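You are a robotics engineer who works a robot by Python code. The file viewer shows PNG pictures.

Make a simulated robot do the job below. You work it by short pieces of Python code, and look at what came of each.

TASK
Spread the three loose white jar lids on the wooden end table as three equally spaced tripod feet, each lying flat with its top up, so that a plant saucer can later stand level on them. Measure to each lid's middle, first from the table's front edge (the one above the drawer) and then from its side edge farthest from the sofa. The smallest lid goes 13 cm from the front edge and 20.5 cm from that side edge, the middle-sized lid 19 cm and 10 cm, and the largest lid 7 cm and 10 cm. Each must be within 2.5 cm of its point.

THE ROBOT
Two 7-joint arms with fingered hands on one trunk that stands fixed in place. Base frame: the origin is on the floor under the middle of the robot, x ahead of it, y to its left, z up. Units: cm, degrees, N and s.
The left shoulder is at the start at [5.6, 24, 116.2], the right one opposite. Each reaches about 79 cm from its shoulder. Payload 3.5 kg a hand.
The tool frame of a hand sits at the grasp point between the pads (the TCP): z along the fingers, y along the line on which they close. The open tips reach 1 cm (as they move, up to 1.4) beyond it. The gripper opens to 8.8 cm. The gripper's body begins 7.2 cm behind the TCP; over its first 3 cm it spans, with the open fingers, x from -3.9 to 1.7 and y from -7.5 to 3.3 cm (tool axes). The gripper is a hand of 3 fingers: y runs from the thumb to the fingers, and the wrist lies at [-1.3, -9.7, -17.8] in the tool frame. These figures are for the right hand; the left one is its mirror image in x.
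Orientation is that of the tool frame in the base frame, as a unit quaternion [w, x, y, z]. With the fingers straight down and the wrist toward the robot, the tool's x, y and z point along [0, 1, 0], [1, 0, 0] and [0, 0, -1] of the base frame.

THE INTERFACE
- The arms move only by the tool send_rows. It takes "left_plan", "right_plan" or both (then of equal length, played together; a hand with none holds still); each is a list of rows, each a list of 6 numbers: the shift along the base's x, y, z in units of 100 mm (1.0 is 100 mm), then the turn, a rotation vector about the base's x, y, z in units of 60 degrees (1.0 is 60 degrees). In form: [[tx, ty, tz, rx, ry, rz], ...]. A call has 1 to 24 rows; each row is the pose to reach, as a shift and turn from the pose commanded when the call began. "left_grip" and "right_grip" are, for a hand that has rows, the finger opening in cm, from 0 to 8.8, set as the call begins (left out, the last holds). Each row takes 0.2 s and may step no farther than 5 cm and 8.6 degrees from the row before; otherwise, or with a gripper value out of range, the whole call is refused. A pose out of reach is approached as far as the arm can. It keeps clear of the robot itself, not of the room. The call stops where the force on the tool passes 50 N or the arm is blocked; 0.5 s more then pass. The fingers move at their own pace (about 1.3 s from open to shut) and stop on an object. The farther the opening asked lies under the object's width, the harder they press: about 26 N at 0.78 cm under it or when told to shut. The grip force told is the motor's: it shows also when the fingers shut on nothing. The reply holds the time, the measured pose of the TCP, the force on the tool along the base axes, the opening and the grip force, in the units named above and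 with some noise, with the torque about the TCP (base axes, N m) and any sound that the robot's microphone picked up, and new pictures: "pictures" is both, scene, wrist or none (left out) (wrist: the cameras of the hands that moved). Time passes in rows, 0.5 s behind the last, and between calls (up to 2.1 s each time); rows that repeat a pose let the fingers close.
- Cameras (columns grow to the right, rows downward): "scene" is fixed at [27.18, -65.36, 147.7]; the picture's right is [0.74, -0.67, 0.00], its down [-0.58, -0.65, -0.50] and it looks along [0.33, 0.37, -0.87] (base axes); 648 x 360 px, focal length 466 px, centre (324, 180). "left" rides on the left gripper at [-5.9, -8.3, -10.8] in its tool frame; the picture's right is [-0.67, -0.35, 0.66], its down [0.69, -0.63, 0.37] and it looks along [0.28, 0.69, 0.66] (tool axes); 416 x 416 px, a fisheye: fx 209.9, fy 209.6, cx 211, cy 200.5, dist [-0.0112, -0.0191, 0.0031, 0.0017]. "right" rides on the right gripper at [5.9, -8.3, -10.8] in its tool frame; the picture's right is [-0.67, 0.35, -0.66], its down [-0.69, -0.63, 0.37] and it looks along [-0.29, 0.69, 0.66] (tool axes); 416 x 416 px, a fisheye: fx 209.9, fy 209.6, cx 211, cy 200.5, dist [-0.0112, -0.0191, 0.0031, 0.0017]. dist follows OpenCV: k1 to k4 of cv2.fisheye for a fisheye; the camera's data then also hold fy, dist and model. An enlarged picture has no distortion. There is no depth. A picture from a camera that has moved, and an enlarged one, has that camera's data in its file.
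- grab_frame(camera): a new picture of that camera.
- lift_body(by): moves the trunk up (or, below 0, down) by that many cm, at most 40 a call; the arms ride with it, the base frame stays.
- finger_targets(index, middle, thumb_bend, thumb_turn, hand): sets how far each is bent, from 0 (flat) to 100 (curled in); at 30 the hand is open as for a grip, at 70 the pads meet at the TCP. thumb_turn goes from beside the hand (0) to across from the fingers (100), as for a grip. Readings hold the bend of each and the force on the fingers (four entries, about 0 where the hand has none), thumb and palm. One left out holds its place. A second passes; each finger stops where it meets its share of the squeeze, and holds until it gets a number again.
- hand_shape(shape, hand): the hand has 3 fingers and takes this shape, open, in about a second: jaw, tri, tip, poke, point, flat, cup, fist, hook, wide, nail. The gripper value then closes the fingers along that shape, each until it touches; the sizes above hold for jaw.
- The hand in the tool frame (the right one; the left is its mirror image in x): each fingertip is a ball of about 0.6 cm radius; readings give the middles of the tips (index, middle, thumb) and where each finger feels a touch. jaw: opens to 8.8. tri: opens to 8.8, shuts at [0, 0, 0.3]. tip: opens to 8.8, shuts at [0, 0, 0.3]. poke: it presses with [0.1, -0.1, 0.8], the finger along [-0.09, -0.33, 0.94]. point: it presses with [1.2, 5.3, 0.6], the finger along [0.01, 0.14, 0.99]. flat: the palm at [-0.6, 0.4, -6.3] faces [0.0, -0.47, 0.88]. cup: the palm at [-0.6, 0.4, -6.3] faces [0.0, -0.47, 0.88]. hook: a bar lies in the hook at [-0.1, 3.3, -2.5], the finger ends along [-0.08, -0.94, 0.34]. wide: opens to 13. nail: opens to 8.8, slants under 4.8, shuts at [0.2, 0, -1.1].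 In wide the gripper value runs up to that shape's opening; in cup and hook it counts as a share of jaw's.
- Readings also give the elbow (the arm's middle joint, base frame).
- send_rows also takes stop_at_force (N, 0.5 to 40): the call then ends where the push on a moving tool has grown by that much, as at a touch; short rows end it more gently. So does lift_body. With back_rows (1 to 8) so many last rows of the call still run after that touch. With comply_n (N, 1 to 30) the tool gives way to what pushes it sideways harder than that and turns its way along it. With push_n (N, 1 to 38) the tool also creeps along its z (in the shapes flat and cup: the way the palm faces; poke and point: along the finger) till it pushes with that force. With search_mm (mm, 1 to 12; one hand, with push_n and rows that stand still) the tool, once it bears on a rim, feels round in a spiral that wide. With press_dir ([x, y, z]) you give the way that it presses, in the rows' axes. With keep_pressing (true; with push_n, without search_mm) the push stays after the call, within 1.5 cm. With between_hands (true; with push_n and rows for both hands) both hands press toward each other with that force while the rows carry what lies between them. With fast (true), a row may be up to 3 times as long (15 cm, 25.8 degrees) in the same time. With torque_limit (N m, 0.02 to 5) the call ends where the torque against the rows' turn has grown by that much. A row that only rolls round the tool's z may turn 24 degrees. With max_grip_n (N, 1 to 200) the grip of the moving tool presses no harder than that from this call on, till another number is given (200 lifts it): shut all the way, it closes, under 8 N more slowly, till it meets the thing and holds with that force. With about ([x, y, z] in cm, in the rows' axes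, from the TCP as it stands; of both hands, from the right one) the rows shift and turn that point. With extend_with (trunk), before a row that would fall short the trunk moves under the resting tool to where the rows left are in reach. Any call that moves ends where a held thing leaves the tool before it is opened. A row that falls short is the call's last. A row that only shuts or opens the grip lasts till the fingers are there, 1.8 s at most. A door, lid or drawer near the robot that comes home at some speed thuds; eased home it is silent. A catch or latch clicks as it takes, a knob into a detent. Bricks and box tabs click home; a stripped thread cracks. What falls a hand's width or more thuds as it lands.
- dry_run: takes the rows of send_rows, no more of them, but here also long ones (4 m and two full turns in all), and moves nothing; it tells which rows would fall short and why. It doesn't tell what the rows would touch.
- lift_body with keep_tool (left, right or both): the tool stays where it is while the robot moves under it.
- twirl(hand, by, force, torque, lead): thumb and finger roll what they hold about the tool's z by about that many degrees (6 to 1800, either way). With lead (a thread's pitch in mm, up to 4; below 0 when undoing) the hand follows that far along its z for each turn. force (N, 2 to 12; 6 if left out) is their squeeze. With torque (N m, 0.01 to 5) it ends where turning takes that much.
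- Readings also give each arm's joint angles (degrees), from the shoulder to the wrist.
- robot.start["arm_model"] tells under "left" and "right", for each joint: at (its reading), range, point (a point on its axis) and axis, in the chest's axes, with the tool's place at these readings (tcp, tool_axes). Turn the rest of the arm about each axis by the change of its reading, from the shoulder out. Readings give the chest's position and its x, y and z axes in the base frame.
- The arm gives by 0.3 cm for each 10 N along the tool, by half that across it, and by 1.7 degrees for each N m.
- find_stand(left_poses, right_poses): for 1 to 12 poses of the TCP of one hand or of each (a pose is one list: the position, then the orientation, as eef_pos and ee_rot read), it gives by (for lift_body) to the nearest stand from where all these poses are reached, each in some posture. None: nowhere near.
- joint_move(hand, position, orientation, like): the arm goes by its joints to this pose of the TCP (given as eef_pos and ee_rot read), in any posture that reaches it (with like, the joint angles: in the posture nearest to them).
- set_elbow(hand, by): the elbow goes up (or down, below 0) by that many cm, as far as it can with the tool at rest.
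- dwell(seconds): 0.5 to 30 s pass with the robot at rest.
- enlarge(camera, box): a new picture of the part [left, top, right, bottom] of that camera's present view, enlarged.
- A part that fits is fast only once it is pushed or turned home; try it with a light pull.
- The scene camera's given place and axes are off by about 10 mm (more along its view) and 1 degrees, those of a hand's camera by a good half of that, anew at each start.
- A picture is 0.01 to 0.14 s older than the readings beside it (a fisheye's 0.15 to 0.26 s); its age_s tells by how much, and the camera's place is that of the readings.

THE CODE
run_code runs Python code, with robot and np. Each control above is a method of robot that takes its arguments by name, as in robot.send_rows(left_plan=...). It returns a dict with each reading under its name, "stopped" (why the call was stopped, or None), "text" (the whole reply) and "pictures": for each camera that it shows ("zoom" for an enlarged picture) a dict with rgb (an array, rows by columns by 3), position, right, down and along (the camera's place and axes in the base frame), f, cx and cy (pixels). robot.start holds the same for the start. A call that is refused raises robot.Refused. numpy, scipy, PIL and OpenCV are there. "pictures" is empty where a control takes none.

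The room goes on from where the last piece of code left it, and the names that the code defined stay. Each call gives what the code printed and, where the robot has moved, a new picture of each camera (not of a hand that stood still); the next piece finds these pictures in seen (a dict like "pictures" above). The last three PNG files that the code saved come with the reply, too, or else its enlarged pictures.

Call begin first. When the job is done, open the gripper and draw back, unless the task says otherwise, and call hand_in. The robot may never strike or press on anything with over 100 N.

Request:
begin()

```text
The code runs in /workdir/runs/start0.
t: 0.0
left_eef_pos: [40.3, -4.15, 85.95]
left_ee_rot: [-0.001, 0.707, 0.707, 0.0]
left_force: [-0.5, -0.1, 0.2]
left_wrist_torque: [-0.04, -0.01, 0.0]
left_finger_gap: 8.79
left_finger_force: 0.1
left_shape: jaw
left_bend: [30.0, 30.0, 30.0, 97.0]
left_finger forces: [0.0, 0.0, 0.0, 0.0, 0.1, 0.1]
left_fingertips: [[-0.45, 4.85, 0.2], [0.96, 5.0, 0.37], [0.02, -4.95, 0.13]]
left_joint angles: [27.1, -5.7, -42.7, 109.1, 25.5, -127.0, 89.2]
left_elbow: [16.78, 17.96, 88.77]
right_eef_pos: [32.82, -39.61, 78.57]
right_ee_rot: [0.0, 0.706, 0.708, -0.001]
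right_force: [-0.4, 0.4, -0.1]
right_wrist_torque: [-0.01, 0.02, 0.01]
right_finger_gap: 8.75
right_finger_force: 0.0
right_shape: jaw
right_bend: [30.0, 30.0, 30.0, 97.0]
right_finger forces: [0.1, 0.1, 0.0, 0.0, 0.0, 0.0]
right_fingertips: [[0.53, 4.87, 0.19], [-0.84, 5.01, 0.26], [0.01, -4.98, 0.06]]
right_joint angles: [-22.0, 58.3, -0.4, 123.9, 47.7, -56.0, 45.3]
right_elbow: [-3.58, -49.51, 101.81]
trunk travel left (down, up): [-24.1, 21.3]
chest position: [0.82, -0.16, 117.25]
chest axes: [[0.9924, 0.0002, -0.1227], [0.0, 1.0, 0.0017], [0.1227, -0.0017, 0.9924]]
at 0 s; pictures: scene, right, left
```

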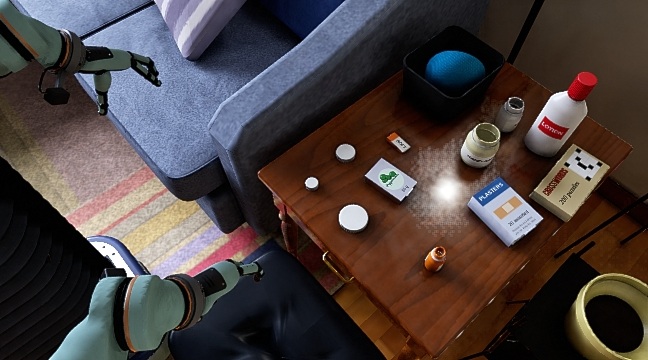

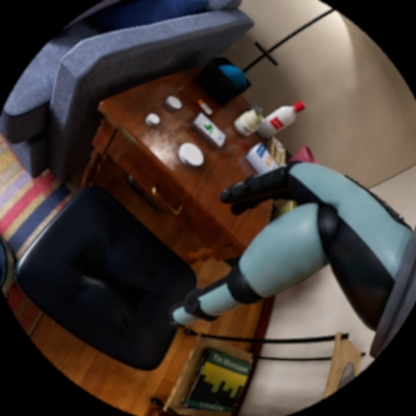

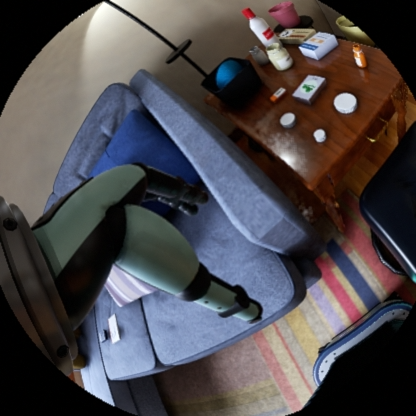

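```python
from PIL import Image
import cv2, json
print(robot.start.keys())
for k,v in robot.start['pictures'].items():
    print(k, {a:b for a,b in v.items() if a!='rgb'})
print(robot.start['arm_model'])
z1=robot.enlarge(camera='scene', box=[240,110,460,360])
print({a:b for a,b in z1['pictures']['zoom'].items() if a!='rgb'}, z1['pictures']['zoom']['rgb'].shape)
z2=robot.enlarge(camera='scene', box=[380,0,648,360])
```

```text
dict_keys(['stopped', 'text', 't', 'left_eef_pos', 'left_ee_rot', 'left_force', 'left_wrist_torque', 'left_finger_gap', 'left_finger_force', 'left_shape', 'left_bend', 'left_finger forces', 'left_fingertips', 'left_joint angles', 'left_elbow', 'right_eef_pos', 'right_ee_rot', 'right_force', 'right_wrist_torque', 'right_finger_gap', 'right_finger_force', 'right_shape', 'right_bend', 'right_finger forces', 'right_fingertips', 'right_joint angles', 'right_elbow', 'trunk travel left (down, up)', 'chest position', 'chest axes', 'pictures', 'arm_model'])
scene {'position': array([ 27.18, -65.36, 147.7 ]), 'right': array([ 0.7448, -0.6672,  0.    ]), 'down': array([-0.5785, -0.6458, -0.4983]), 'along': array([ 0.3325,  0.3711, -0.867 ]), 'f': 466.2, 'cx': 324.0, 'cy': 180.0, 'age_s': 0.099}
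right {'position': array([ 24.42, -33.99,  89.43]), 'right': array([ 0.3513, -0.6689,  0.6551]), 'down': array([-0.6281, -0.6872, -0.3649]), 'along': array([ 0.6942, -0.2833, -0.6617]), 'f': 209.9, 'cx': 211.0, 'cy': 200.5, 'fy': 209.6, 'dist': array([-0.0112, -0.0191,  0.0031,  0.0017]), 'model': 'fisheye', 'age_s': 0.19}
left {'position': array([32.07, -9.98, 96.55]), 'right': array([-0.3493, -0.669 , -0.6561]), 'down': array([-0.6285,  0.6866, -0.3655]), 'along': array([ 0.695 ,  0.2848, -0.6602]), 'f': 209.9, 'cx': 211.0, 'cy': 200.5, 'fy': 209.6, 'dist': array([-0.0112, -0.0191,  0.0031,  0.0017]), 'model': 'fisheye', 'age_s': 0.22}
{'left': {'at': [27.1, -5.72, -42.72, 109.13, 25.53, -127.02, 89.15], 'range': [[-66.0, 170.0], [-23.0, 147.0], [-147.0, 147.0], [2.0, 144.0], [-164.0, 164.0], [-164.0, 164.0], [-172.0, 172.0]], 'point': [[3.93, 17.5, -0.72], [4.84, 24.17, -0.52], [8.64, 22.99, -8.63], [19.05, 18.02, -26.51], [24.05, 10.72, -22.8], [31.16, -2.49, -10.44], [34.98, -2.5, -14.39]], 'axis': [[0.0002, -0.9558, -0.2939], [0.8896, -0.1341, 0.4367], [-0.4209, 0.1311, 0.8976], [-0.734, -0.6307, -0.252], [-0.3657, 0.6797, -0.6358], [-0.97, -0.0131, -0.2427], [-0.6954, 0.0019, 0.7186]], 'slides': [False, False, False, False, False, False, False], 'tcp': [42.96, -3.8, -26.89], 'tool_axes': [[0.0003, 1.0, -0.0023], [0.9924, 0.0, 0.1229], [0.1229, -0.0023, -0.9924]]}, 'right': {'at': [-22.02, 58.3, -0.36, 123.93, 47.72, -56.02, 45.27], 'range': [[-66.0, 170.0], [-23.0, 147.0], [-147.0, 147.0], [2.0, 144.0], [-164.0, 164.0], [-164.0, 164.0], [-172.0, 172.0]], 'point': [[3.92, -17.1, -0.66], [3.17, -23.8, -0.51], [0.63, -31.34, -4.77], [-2.64, -49.26, -15.77], [6.64, -48.0, -17.82], [24.64, -40.68, -18.53], [28.46, -40.69, -22.49]], 'axis': [[-0.0006, -0.9548, 0.2972],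 [-0.9275, 0.1116, 0.3567], [-0.282, -0.8354, -0.4719], [0.2512, -0.539, 0.804], [0.9257, 0.3765, -0.0368], [0.7906, -0.6084, 0.0697], [0.695, -0.0015, -0.719]], 'slides': [False, False, False, False, False, False, False], 'tcp': [36.42, -39.45, -35.0], 'tool_axes': [[-0.001, 1.0, -0.003], [0.9925, 0.0013, 0.1223], [0.1223, -0.0028, -0.9925]]}}
{'position': array([ 27.18, -65.36, 147.7 ]), 'right': array([ 0.7448, -0.6672,  0.    ]), 'down': array([-0.5785, -0.6458, -0.4983]), 'along': array([ 0.3325,  0.3711, -0.867 ]), 'f': 671.3, 'cx': 286.6, 'cy': 100.8, 'age_s': 0.099} (360, 648, 3)
at 0 s; pictures: 002_zoom.png, 003_zoom.png
```

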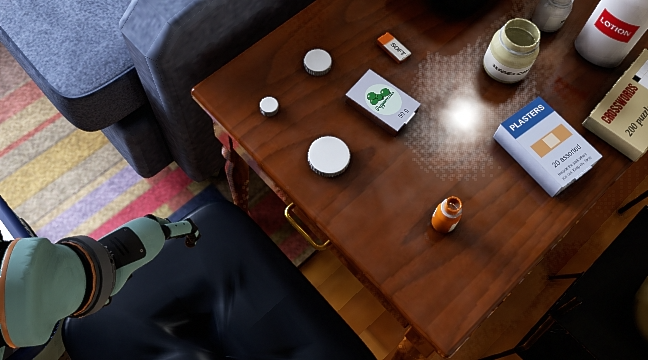

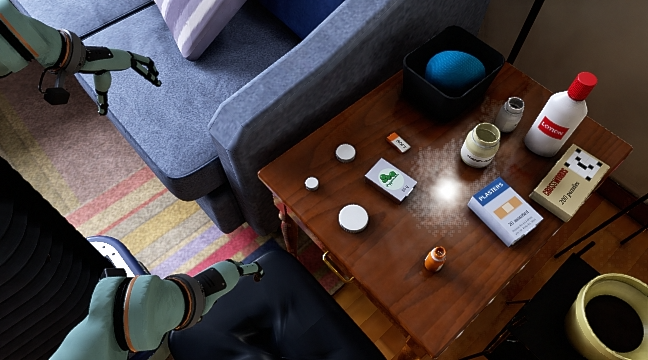

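```python
def cam(p): return {a:b for a,b in p.items() if a!='rgb'}
def ray(c,u,v):
    if c.get('model')=='fisheye':
        K=np.array([[c['f'],0,c['cx']],[0,c['fy'],c['cy']],[0,0,1.]])
        x=(u-c['cx'])/c['f']; y=(v-c['cy'])/c['fy']
        td=np.hypot(x,y); th=td; k=c['dist']
        for i in range(30):
            th=td/(1+k[0]*th**2+k[1]*th**4+k[2]*th**6+k[3]*th**8)
        s=np.sin(th)/max(td,1e-9)
        d=c['right']*x*s+c['down']*y*s+c['along']*np.cos(th)
    else:
        d=c['right']*(u-c['cx'])/c['f']+c['down']*(v-c['cy'])/c['f']+c['along']
    return np.array(c['position'],float), d/np.linalg.norm(d)
def onz(c,u,v,z):
    o,d=ray(c,u,v); return o+d*(z-o[2])/d[2]
def proj(c,P):
    q=np.array(P,float)-c['position']; x,y,z=q@c['right'],q@c['down'],q@c['along']
    if c.get('model')=='fisheye':
        r=np.hypot(x,y); th=np.arctan2(r,z); k=c['dist']
        td=th*(1+k[0]*th**2+k[1]*th**4+k[2]*th**6+k[3]*th**8)
        return np.array([c['cx']+c['f']*td*x/r, c['cy']+c['fy']*td*y/r])
    return np.array([c['cx']+c['f']*x/z, c['cy']+c['f']*y/z])
def tri(rs):
    A=np.zeros((3,3));b=np.zeros(3)
    for o,d in rs:
        M=np.eye(3)-np.outer(d,d);A+=M;b+=M@o
    P=np.linalg.solve(A,b)
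    return P,[round(float(np.linalg.norm(np.cross(P-o,d))),2) for o,d in rs]
np.set_printoptions(precision=2,suppress=True)
S=robot.start['pictures']
za=robot.enlarge(camera='scene', box=[250,135,412,245])['pictures']['zoom']; print(cam(za))
zb=robot.enlarge(camera='scene', box=[340,230,560,360])['pictures']['zoom']; print(cam(zb))
zc=robot.enlarge(camera='left', box=[260,40,410,190])['pictures']['zoom']; print(cam(zc),zc['rgb'].shape)
for nm,s,r,l in [('small',(311.5,182.5),(152.5,118.5),(320,134.5)),('mid',(345.5,151.5),(174,101.5),(288,119)),('large',(353,216.5),(190.5,153),(345.5,102))]:
    print(nm,tri([ray(S['scene'],*s),ray(S['right'],*r),ray(S['left'],*l)]))
```

```text
{'position': array([ 27.18, -65.36, 147.7 ]), 'right': array([ 0.74, -0.67,  0.  ]), 'down': array([-0.58, -0.65, -0.5 ]), 'along': array([ 0.33,  0.37, -0.87]), 'f': 1525.8, 'cx': 301.1, 'cy': 147.3, 'age_s': 0.099}
{'position': array([ 27.18, -65.36, 147.7 ]), 'right': array([ 0.74, -0.67,  0.  ]), 'down': array([-0.58, -0.65, -0.5 ]), 'along': array([ 0.33,  0.37, -0.87]), 'f': 1291.0, 'cx': -24.9, 'cy': -138.5, 'age_s': 0.099}
{'position': array([32.07, -9.98, 96.55]), 'right': array([-0.35, -0.67, -0.66]), 'down': array([-0.63,  0.69, -0.37]), 'along': array([ 0.69,  0.28, -0.66]), 'f': 198.7, 'cx': -10.3, 'cy': 426.0, 'age_s': 0.22} (416, 416, 3)
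small (array([ 59.81, -25.22,  59.57]), [1.46, 0.53, 1.01])
mid (array([ 70.62, -24.23,  59.75]), [1.39, 0.54, 0.93])
large (array([ 61.17, -36.99,  59.17]), [1.61, 0.79, 0.89])
at 0 s; pictures: 004_zoom.png, 005_zoom.png, 006_zoom.png
```

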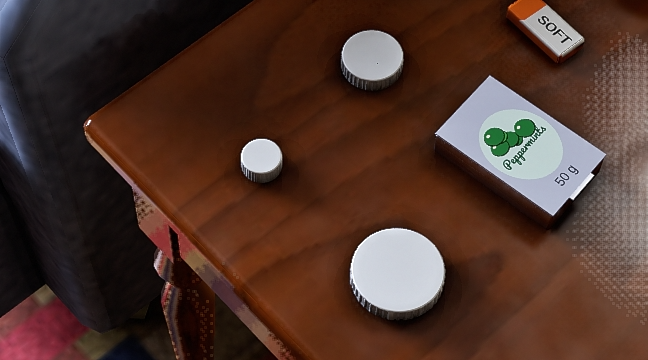

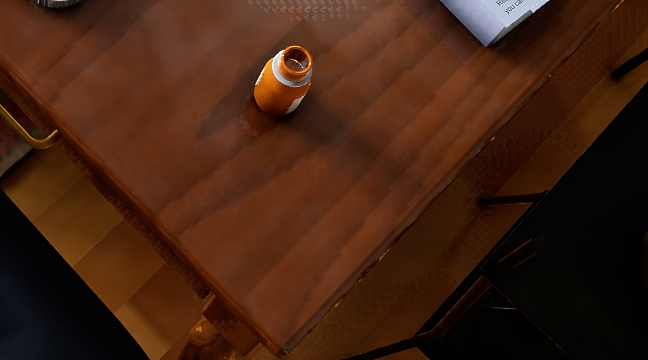

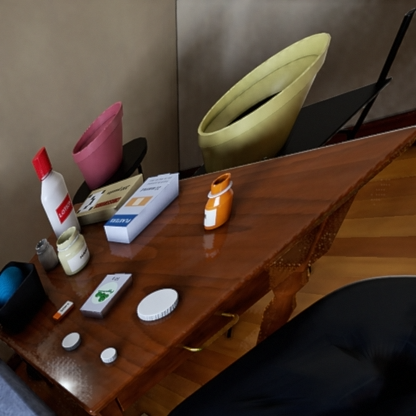

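```python
zt=58.0
A=onz(za,84,123,zt); B=onz(zb,284,356,zt); C=onz(S['scene'],633,148,zt)
print('front-left',A,'front-right',B,'back-right',C, np.linalg.norm(A-B), np.linalg.norm(B-C))
ey=(A-B)/np.linalg.norm(A-B); ex=(C-B)/np.linalg.norm(C-B); print(ex,ey,ex@ey)
def tc(P): return np.array([(P-B)@ex,(P-B)@ey])
bot=onz(zb,279,97,zt+0.3); print('bottle',bot,tc(bot))
for nm,uv in [('s',(261.5,156)),('m',(372,55)),('l',(397.5,267))]:
    P=onz(za,*uv,zt+1.3); print(nm,P,tc(P))
print('dia', [np.linalg.norm(onz(za,a,v,zt+1.3)-onz(za,b,v,zt+1.3)) for a,b,v in [(240,283,156),(341,403,55),(349,446,267)]])
for nm,uv in [('plasters',(511,246)),('plasters2',(468,208)),('pepp',(402,202))]:
    P=onz(S['scene'],*uv,zt); print(nm,P,tc(P))
im=S['scene']['rgb'].copy(); im=cv2.resize(im,None,fx=2,fy=2,interpolation=cv2.INTER_CUBIC)
for f,s,r in [(13,20.5,1.5),(19,10,2.2),(7,10,3.2)]:
    P=B+f*ex+s*ey; print(P)
    pts=np.array([proj(S['scene'],P+r*np.array([np.cos(a),np.sin(a),0]))*2 for a in np.linspace(0,6.3,40)]).astype(np.int32)
    cv2.polylines(im,[pts],True,(0,255,0),1)
Image.fromarray(im).save('o.png')
```

```text
front-left [ 51.79 -15.62  58.  ] front-right [ 51.7 -68.4  58. ] back-right [120.44 -68.25  58.  ] 52.7800074362385 68.74635957072644
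[1. 0. 0.] [0. 1. 0.] 0.004184408217586753
bottle [ 64.73 -56.38  58.3 ] [13.06 12.05]
s [ 58.67 -26.26  59.3 ] [ 7.07 42.16]
m [ 69.66 -25.31  59.3 ] [18.06 43.13]
l [ 59.78 -38.21  59.3 ] [ 8.16 30.21]
dia [np.float64(2.8638987972841567), np.float64(4.292101298860269), np.float64(6.201955973565068)]
plasters [ 79.74 -64.21  58.  ] [28.05  4.25]
plasters2 [ 79.97 -52.74  58.  ] [28.31 15.72]
pepp [ 70.47 -42.29  58.  ] [18.84 26.15]
[ 64.73 -47.87  58.  ]
[ 70.71 -58.36  58.  ]
[ 58.71 -58.39  58.  ]
at 0 s; pictures: o.png
```

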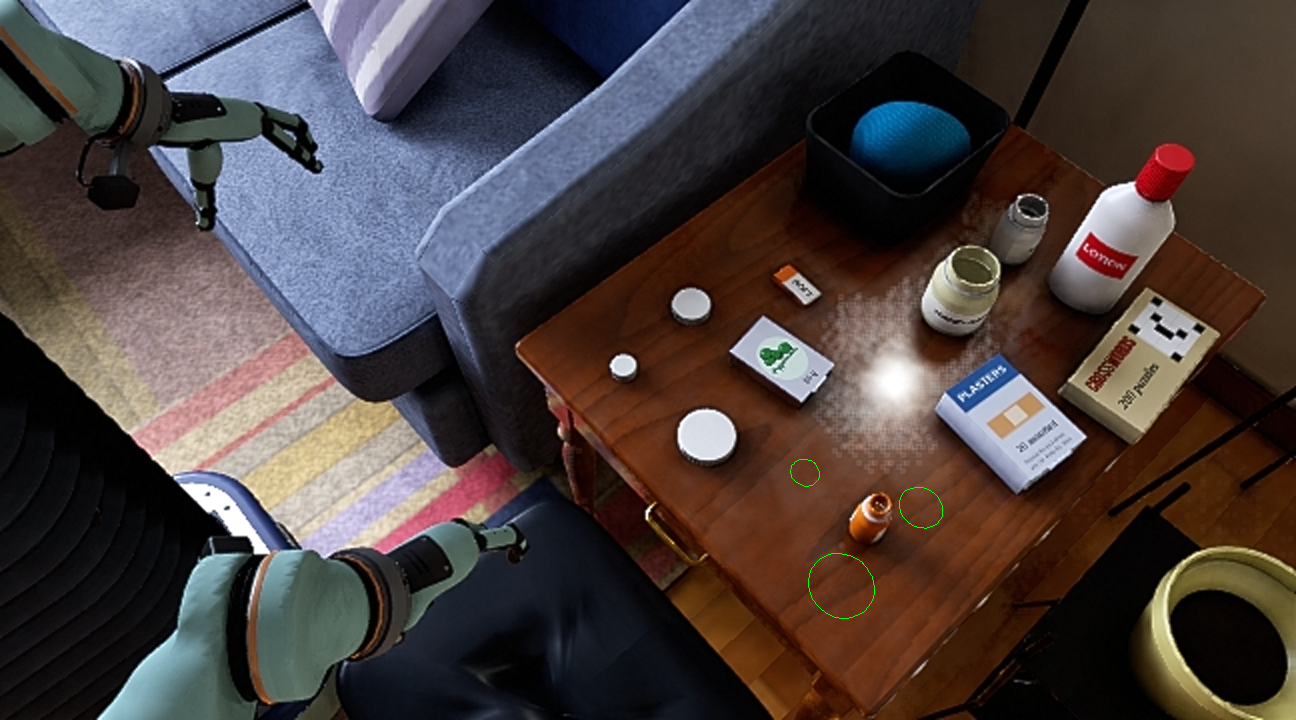

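```python
from scipy.spatial.transform import Rotation as Rot
def Rdown(phi):
    y=np.array([np.cos(np.radians(phi)),np.sin(np.radians(phi)),0]); z=np.array([0,0,-1.]); x=np.cross(y,z)
    return np.column_stack([x,y,z])
def q_of(Rm):
    x,y,z,w=Rot.from_matrix(Rm).as_quat(); return [float(w),float(x),float(y),float(z)]
def R_of(q): return Rot.from_quat([q[1],q[2],q[3],q[0]]).as_matrix()
def pose(p,phi): return [float(a) for a in p]+q_of(Rdown(phi))
pts={'ps':(59.5,-25.5,59),'pm':(70.5,-24.5,59),'pl':(60.5,-37.5,59),'ts':(65.5,-47.2,59),'tm':(71.5,-57.7,59),'tl':(59.5,-57.7,59)}
for n,p in pts.items():
    out=[]
    for phi in [-110,-90,-70,-45,0,45,90]:
        r=robot.find_stand(right_poses=[pose(p,phi)])
        out.append((phi,r.get('by')))
    print(n,out)
print(r['text'])
```

```text
ps [(-110, -20.0), (-90, -20.0), (-70, -20.0), (-45, -20.0), (0, -20.0), (45, -20.0), (90, -20.0)]
pm [(-110, None), (-90, None), (-70, -20.0), (-45, -20.0), (0, -20.0), (45, -20.0), (90, None)]
pl [(-110, -20.0), (-90, -20.0), (-70, -20.0), (-45, -20.0), (0, -20.0), (45, -20.0), (90, None)]
ts [(-110, None), (-90, -20.0), (-70, -20.0), (-45, -20.0), (0, -20.0), (45, None), (90, None)]
tm [(-110, None), (-90, None), (-70, None), (-45, None), (0, None), (45, None), (90, None)]
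tl [(-110, None), (-90, -20.0), (-70, -20.0), (-45, -20.0), (0, -20.0), (45, None), (90, None)]
by: None
at 0 s; pictures: scene
```

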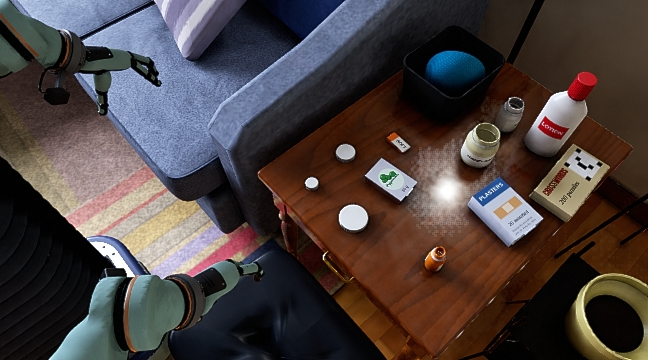

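```python
def brief(r,h='right'):
    print('stopped',r['stopped'],'| pos',r[h+'_eef_pos'],'rot',r[h+'_ee_rot'],'F',r[h+'_force'],'gap',r[h+'_finger_gap'],'gripF',r[h+'_finger_force'])
r=robot.lift_body(by=-12,keep_tool='both')
print(r['text'])
```

```text
t: 1.0
left_eef_pos: [40.14, -4.17, 85.77]
left_ee_rot: [-0.001, 0.707, 0.707, 0.0]
left_force: [-0.5, -0.3, 0.6]
left_wrist_torque: [-0.01, 0.02, 0.02]
left_finger_gap: 8.79
left_finger_force: 0.0
left_shape: jaw
left_bend: [30.0, 30.0, 30.0, 97.0]
left_finger forces: [0.0, 0.0, 0.0, 0.1, 0.0, 0.0]
left_fingertips: [[-0.45, 4.85, 0.2], [0.96, 5.0, 0.37], [0.02, -4.95, 0.13]]
left_joint angles: [27.4, -7.6, -41.7, 111.0, 25.9, -130.6, 88.9]
left_elbow: [16.51, 17.17, 87.66]
left hand out of reach, approached as far as the arm can: row 1
right_eef_pos: [32.78, -39.71, 78.64]
right_ee_rot: [-0.001, 0.706, 0.708, 0.0]
right_force: [-0.5, 0.8, -0.2]
right_wrist_torque: [0.02, 0.0, 0.01]
right_finger_gap: 8.76
right_finger_force: 0.1
right_shape: jaw
right_bend: [30.0, 30.0, 30.0, 97.0]
right_finger forces: [0.0, 0.0, 0.1, 0.0, 0.0, 0.0]
right_fingertips: [[0.53, 4.87, 0.19], [-0.84, 5.01, 0.26], [0.01, -4.98, 0.06]]
right_joint angles: [-23.2, 59.8, 2.1, 126.4, 49.3, -57.1, 46.7]
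right_elbow: [-3.83, -49.99, 101.49]
trunk travel left (down, up): [-22.7, 22.7]
chest position: [1.27, -0.13, 115.97]
chest axes: [[0.9906, 0.0002, -0.1365], [0.0, 1.0, 0.0016], [0.1365, -0.0016, 0.9906]]
at 1 s; pictures: scene
```

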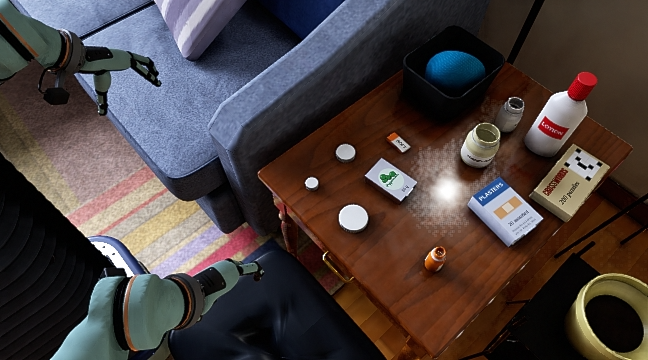

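```python
last=r
cmd={'left':[np.array(r['left_eef_pos']),R_of(r['left_ee_rot'])],'right':[np.array(r['right_eef_pos']),R_of(r['right_ee_rot'])]}
def mkrows(h,p,Rm=None,step=3.0,astep=6.0,hold=1,st=None):
    st=st or last
    p0=np.array(st[h+'_eef_pos']);R0=R_of(st[h+'_ee_rot'])
    d=np.array(p,float)-p0
    rv=np.zeros(3) if Rm is None else Rot.from_matrix(Rm@R0.T).as_rotvec(degrees=True)
    n=max(1,int(np.ceil(max(np.linalg.norm(d)/step,np.linalg.norm(rv)/astep))))
    rows=[[float(a) for a in np.r_[d*(i+1)/n/10,rv*(i+1)/n/60]] for i in range(n)]
    return rows+[rows[-1]]*hold
def go(p,Rm=None,h='right',step=3.0,astep=6.0,hold=1,quiet=False,**kw):
    global last
    rows=mkrows(h,p,Rm,step,astep,hold)
    assert len(rows)<=24,len(rows)
    r=robot.send_rows(**{h+'_plan':rows},**kw); last=r
    if not quiet: brief(r,h)
    for l in r['text'].split('\n'):
        if 'reach' in l or 'short' in l or 'sound' in l or 'block' in l: print('  !!',l)
    return r
def dry(p,Rm=None,h='right',**kw):
    rows=mkrows(h,p,Rm,hold=0,**kw)
    return robot.dry_run(**{h+'_plan':rows})
print(dry([42,24,95],h='left')['text'])
print(dry([48,-40,90])['text'])
```

```text
every row is in reach
left fingertips at the last pose, as now bent (base frame): [[47.0, 23.7, 94.9], [47.1, 25.1, 94.8], [37.1, 24.2, 95.0]]
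every row is in reach
right fingertips at the last pose, as now bent (base frame): [[52.8, -39.4, 89.7], [52.9, -40.8, 89.6], [42.9, -39.9, 89.8]]
at 1 s; pictures: scene
```

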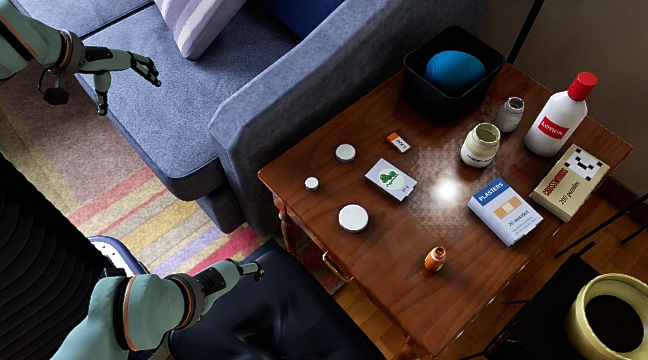

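```python
go([44,24,93],h='left')
go([48,-40,90])
last=robot.lift_body(by=-10); print(last['text'])
```

```text
stopped None | pos [44.21, 24.31, 93.08] rot [-0.001, 0.707, 0.707, 0.0] F [-0.2, 0.1, -0.2] gap 8.79 gripF 0.0
stopped None | pos [47.89, -39.82, 89.82] rot [-0.001, 0.706, 0.708, -0.001] F [0.0, 0.5, 0.2] gap 8.76 gripF 0.0
t: 8.4
left_eef_pos: [44.03, 24.18, 83.21]
left_ee_rot: [0.001, 0.707, 0.707, -0.001]
left_force: [-0.6, -0.6, -0.6]
left_wrist_torque: [-0.01, 0.02, 0.0]
left_finger_gap: 8.79
left_finger_force: 0.0
left_shape: jaw
left_bend: [30.0, 30.0, 30.0, 97.0]
left_finger forces: [0.0, 0.0, 0.0, 0.0, 0.1, 0.0]
left_fingertips: [[-0.45, 4.85, 0.2], [0.96, 5.0, 0.37], [0.02, -4.95, 0.13]]
left_joint angles: [34.5, 68.1, -17.4, 143.6, 79.8, -111.2, 99.1]
left_elbow: [21.34, 50.09, 92.55]
right_eef_pos: [47.75, -39.91, 79.92]
right_ee_rot: [-0.001, 0.706, 0.708, -0.001]
right_force: [-0.3, 0.2, -0.5]
right_wrist_torque: [0.0, -0.01, -0.03]
right_finger_gap: 8.76
right_finger_force: 0.1
right_shape: jaw
right_bend: [30.0, 30.0, 30.0, 97.0]
right_finger forces: [0.0, 0.1, 0.1, 0.0, 0.1, 0.1]
right_fingertips: [[0.53, 4.87, 0.19], [-0.84, 5.01, 0.26], [0.01, -4.98, 0.06]]
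right_joint angles: [4.4, 96.2, -3.4, 121.4, 73.0, -52.7, 62.2]
right_elbow: [13.54, -53.95, 105.28]
trunk travel left (down, up): [-12.7, 32.7]
chest position: [5.61, 0.02, 104.89]
chest axes: [[0.96, 0.0002, -0.2801], [-0.0001, 1.0, 0.0004], [0.2801, -0.0004, 0.96]]
at 8 s; pictures: scene, right, left
```

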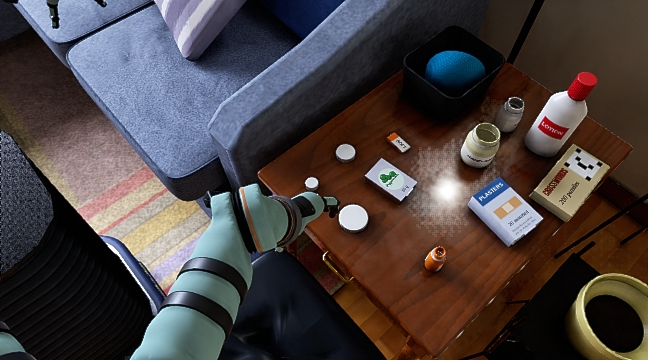

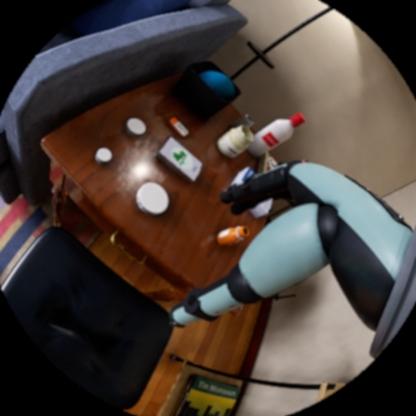

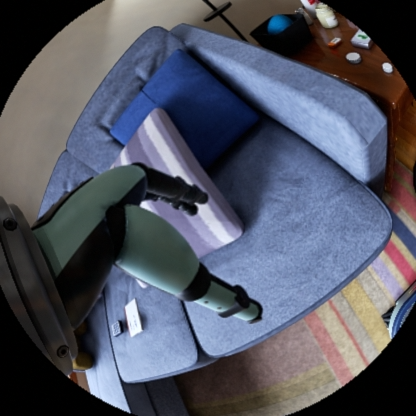

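```python
V={}
V['r0']=S['right']; V['r1']=seen['right']
go([51,24,86],h='left')
go([54,-40,86])
last=robot.lift_body(by=-12); print(last['text'])
```

```text
stopped None | pos [50.97, 23.91, 85.85] rot [0.0, 0.706, 0.708, -0.002] F [-0.2, 0.3, 1.3] gap 8.79 gripF 0.0
stopped None | pos [54.03, -40.12, 85.92] rot [-0.003, 0.707, 0.707, -0.002] F [0.9, -0.3, 0.0] gap 8.76 gripF 0.0
t: 13.0
left_eef_pos: [50.91, 24.1, 74.09]
left_ee_rot: [0.0, 0.706, 0.708, 0.0]
left_force: [-0.5, 0.2, 0.1]
left_wrist_torque: [-0.02, -0.01, -0.02]
left_finger_gap: 8.79
left_finger_force: 0.1
left_shape: jaw
left_bend: [30.0, 30.0, 30.0, 97.0]
left_finger forces: [0.0, 0.0, 0.0, 0.0, 0.0, 0.1]
left_fingertips: [[-0.45, 4.85, 0.2], [0.96, 5.0, 0.37], [0.02, -4.95, 0.13]]
left_joint angles: [67.9, 92.9, -28.3, 144.2, 91.7, -96.5, 103.7]
left_elbow: [29.0, 51.41, 90.19]
right_eef_pos: [53.81, -40.23, 74.33]
right_ee_rot: [0.002, 0.707, 0.707, -0.002]
right_force: [-0.1, -0.4, 0.2]
right_wrist_torque: [0.0, -0.01, 0.03]
right_finger_gap: 8.76
right_finger_force: 0.0
right_shape: jaw
right_bend: [30.0, 30.0, 30.0, 97.0]
right_finger forces: [0.1, 0.0, 0.1, 0.0, 0.1, 0.0]
right_fingertips: [[0.53, 4.87, 0.19], [-0.84, 5.01, 0.26], [0.01, -4.98, 0.06]]
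right_joint angles: [38.9, 136.9, -32.4, 124.3, 95.7, -22.7, 50.6]
right_elbow: [20.43, -46.23, 108.02]
trunk travel left (down, up): [-0.7, 44.7]
chest position: [12.25, -0.07, 90.46]
chest axes: [[0.8682, 0.0001, -0.4963], [0.0001, 1.0, 0.0003], [0.4963, -0.0003, 0.8682]]
at 13 s; pictures: scene, right, left
```

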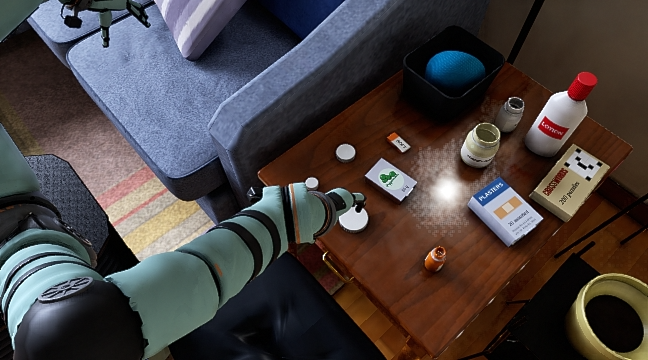

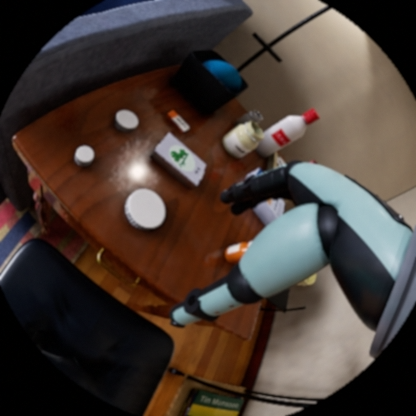

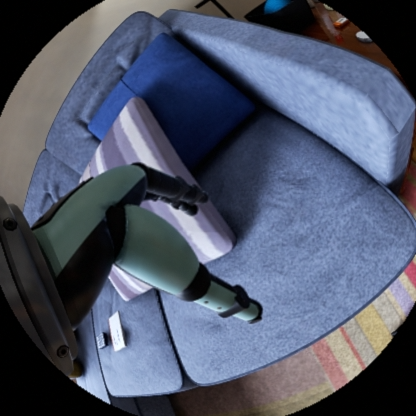

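```python
V['r2']=seen['right']
def dry1(p,Rm,via=None):
    st=last
    p0=np.array(st['right_eef_pos']);R0=R_of(st['right_ee_rot'])
    rv=Rot.from_matrix(Rm@R0.T).as_rotvec(degrees=True)
    rows=[]
    for P in [np.array(p)+[0,0,10],np.array(p)]:
        rows.append([float(a) for a in np.r_[(P-p0)/10,rv/60]])
    return robot.dry_run(right_plan=rows)['text']
for phi in [-90,-70,-55,-30]:
    print('tm',phi,dry1(pts['tm'],Rdown(phi)).replace('\n',' || '))
for n,phi in [('tl',-72),('ts',0),('ts',-30),('pm',0),('pm',-30),('pl',-30),('ps',0)]:
    print(n,phi,dry1(pts[n],Rdown(phi)).replace('\n',' || '))
```

```text
tm -90 every row is in reach || right fingertips at the last pose, as now bent (base frame): [[72.1, -62.6, 58.6], [70.7, -62.7, 58.5], [71.6, -52.7, 58.7]]
tm -70 every row is in reach || right fingertips at the last pose, as now bent (base frame): [[73.8, -62.1, 58.6], [72.5, -62.7, 58.5], [69.9, -53.0, 58.7]]
tm -55 every row is in reach || right fingertips at the last pose, as now bent (base frame): [[74.9, -61.4, 58.6], [73.8, -62.3, 58.5], [68.8, -53.6, 58.7]]
tm -30 every row is in reach || right fingertips at the last pose, as now bent (base frame): [[76.1, -59.7, 58.6], [75.5, -60.9, 58.5], [67.3, -55.2, 58.7]]
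tl -72 every row is in reach || right fingertips at the last pose, as now bent (base frame): [[61.6, -62.2, 58.6], [60.3, -62.7, 58.5], [58.1, -52.9, 58.7]]
ts 0 every row is in reach || right fingertips at the last pose, as now bent (base frame): [[70.5, -46.7, 58.6], [70.6, -48.1, 58.5], [60.6, -47.2, 58.7]]
ts -30 every row is in reach || right fingertips at the last pose, as now bent (base frame): [[70.1, -49.2, 58.6], [69.5, -50.4, 58.5], [61.3, -44.7, 58.7]]
pm 0 every row is in reach || right fingertips at the last pose, as now bent (base frame): [[75.5, -24.0, 58.6], [75.6, -25.4, 58.5], [65.6, -24.5, 58.7]]
pm -30 every row is in reach || right fingertips at the last pose, as now bent (base frame): [[75.1, -26.5, 58.6], [74.5, -27.7, 58.5], [66.3, -22.0, 58.7]]
pl -30 every row is in reach || right fingertips at the last pose, as now bent (base frame): [[65.1, -39.5, 58.6], [64.5, -40.7, 58.5], [56.3, -35.0, 58.7]]
ps 0 every row is in reach || right fingertips at the last pose, as now bent (base frame): [[64.5, -25.0, 58.6], [64.6, -26.4, 58.5], [54.6, -25.5, 58.7]]
at 13 s; pictures: scene
```

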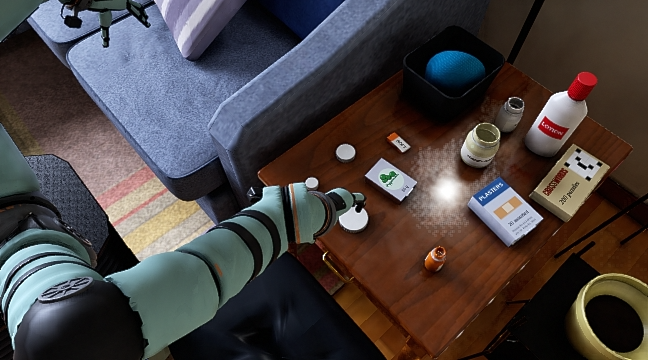

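```python
TP={}
def snap(name):
    g=robot.grab_frame(camera='right')
    V[name]=g['pictures']['right']; TP[name]=(np.array(last['right_eef_pos']),R_of(last['right_ee_rot']))
    return V[name]
def big(p,fn,box=None,k=3):
    im=p['rgb']
    if box is not None: im=im[box[1]:box[3],box[0]:box[2]]
    Image.fromarray(cv2.resize(im,None,fx=k,fy=k,interpolation=cv2.INTER_CUBIC)).save(fn)
snap('r2')
go([63,-36,69],Rdown(10),hold=3); snap('a')
go([64,-47,74],Rdown(0),hold=1)
go([62,-60,74],Rdown(-10),hold=3); snap('b')
go([62,-52,74],Rdown(-70),hold=3); snap('c')
big(V['a'],'a.png',k=2);big(V['b'],'b.png',k=2);big(V['c'],'c.png',k=2)
```

```text
stopped None | pos [63.1, -36.03, 68.8] rot [-0.004, 0.644, 0.765, 0.001] F [0.0, -0.2, -0.2] gap 8.76 gripF 0.0
stopped None | pos [63.99, -47.08, 73.84] rot [0.001, 0.705, 0.709, 0.0] F [0.4, -0.2, 0.2] gap 8.76 gripF 0.0
stopped None | pos [62.05, -59.78, 74.3] rot [-0.001, 0.766, 0.643, 0.001] F [1.2, 0.3, 0.1] gap 8.76 gripF 0.1
stopped None | pos [61.98, -52.14, 73.81] rot [0.001, 0.985, 0.173, 0.0] F [-0.1, 0.0, 0.3] gap 8.76 gripF 0.0
at 23 s; pictures: scene, right, a.png, b.png, c.png
```

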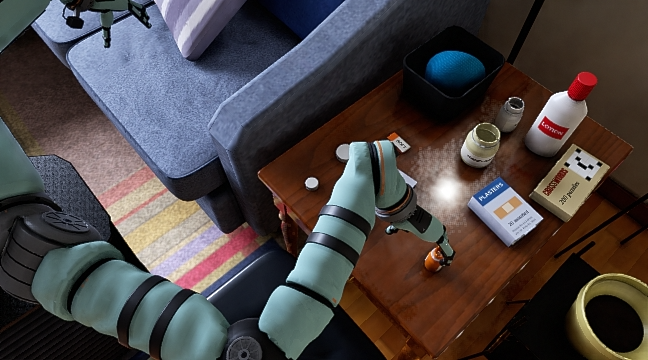

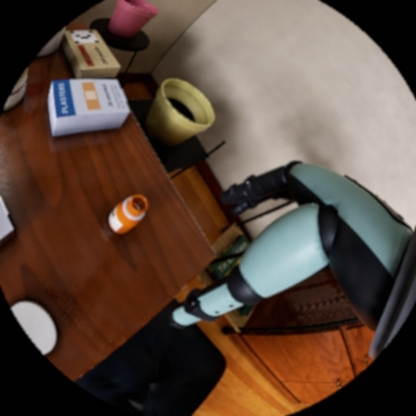

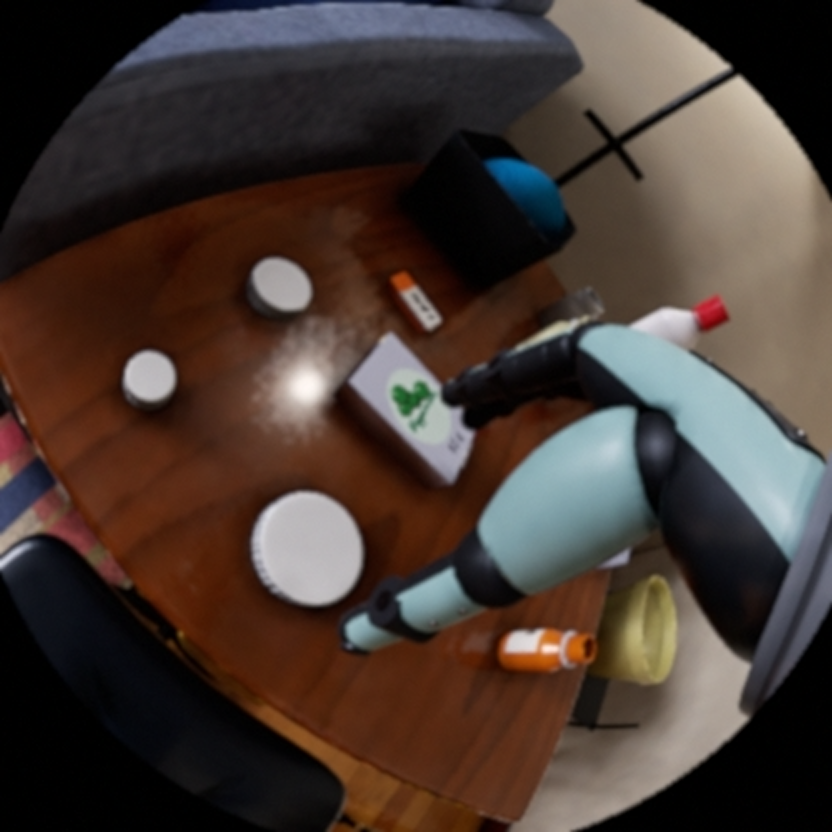

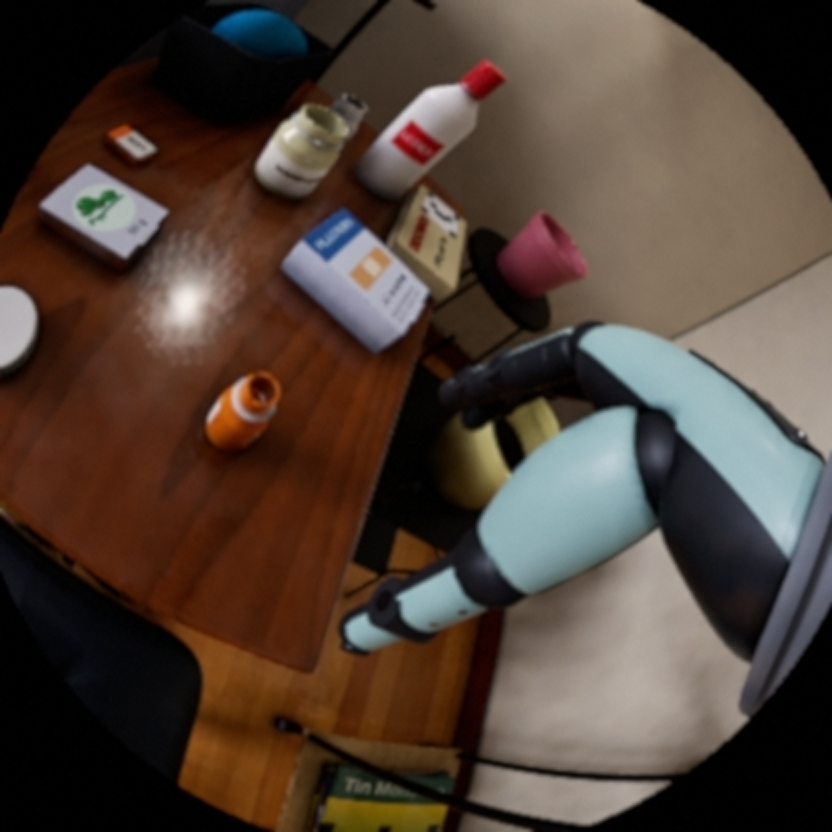

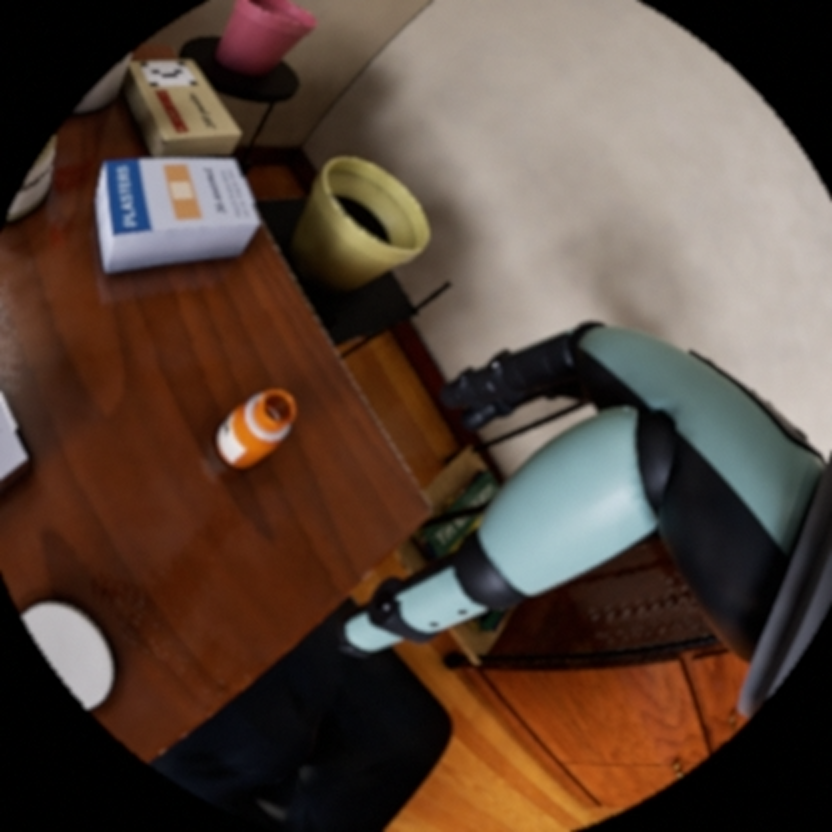

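```python
go([63,-44,74],Rdown(-10),hold=0)
go([66,-31,70],Rdown(45),hold=3); snap('d')
go([62,-33,72],Rdown(-25),hold=3); snap('e')
big(V['d'],'a.png',k=2);big(V['e'],'b.png',k=2);big(V['r2'],'c.png',k=2)
```

```text
stopped None | pos [63.08, -44.09, 74.18] rot [0.001, 0.767, 0.642, -0.003] F [-0.3, -0.2, -0.5] gap 8.76 gripF 0.1
stopped None | pos [65.97, -30.86, 69.98] rot [-0.001, 0.38, 0.925, 0.0] F [-0.3, -0.4, 0.6] gap 8.76 gripF 0.0
stopped None | pos [61.92, -32.97, 71.88] rot [0.0, 0.844, 0.536, 0.001] F [-0.1, 0.0, -0.2] gap 8.76 gripF 0.0
at 31 s; pictures: scene, right, a.png, b.png, c.png
```

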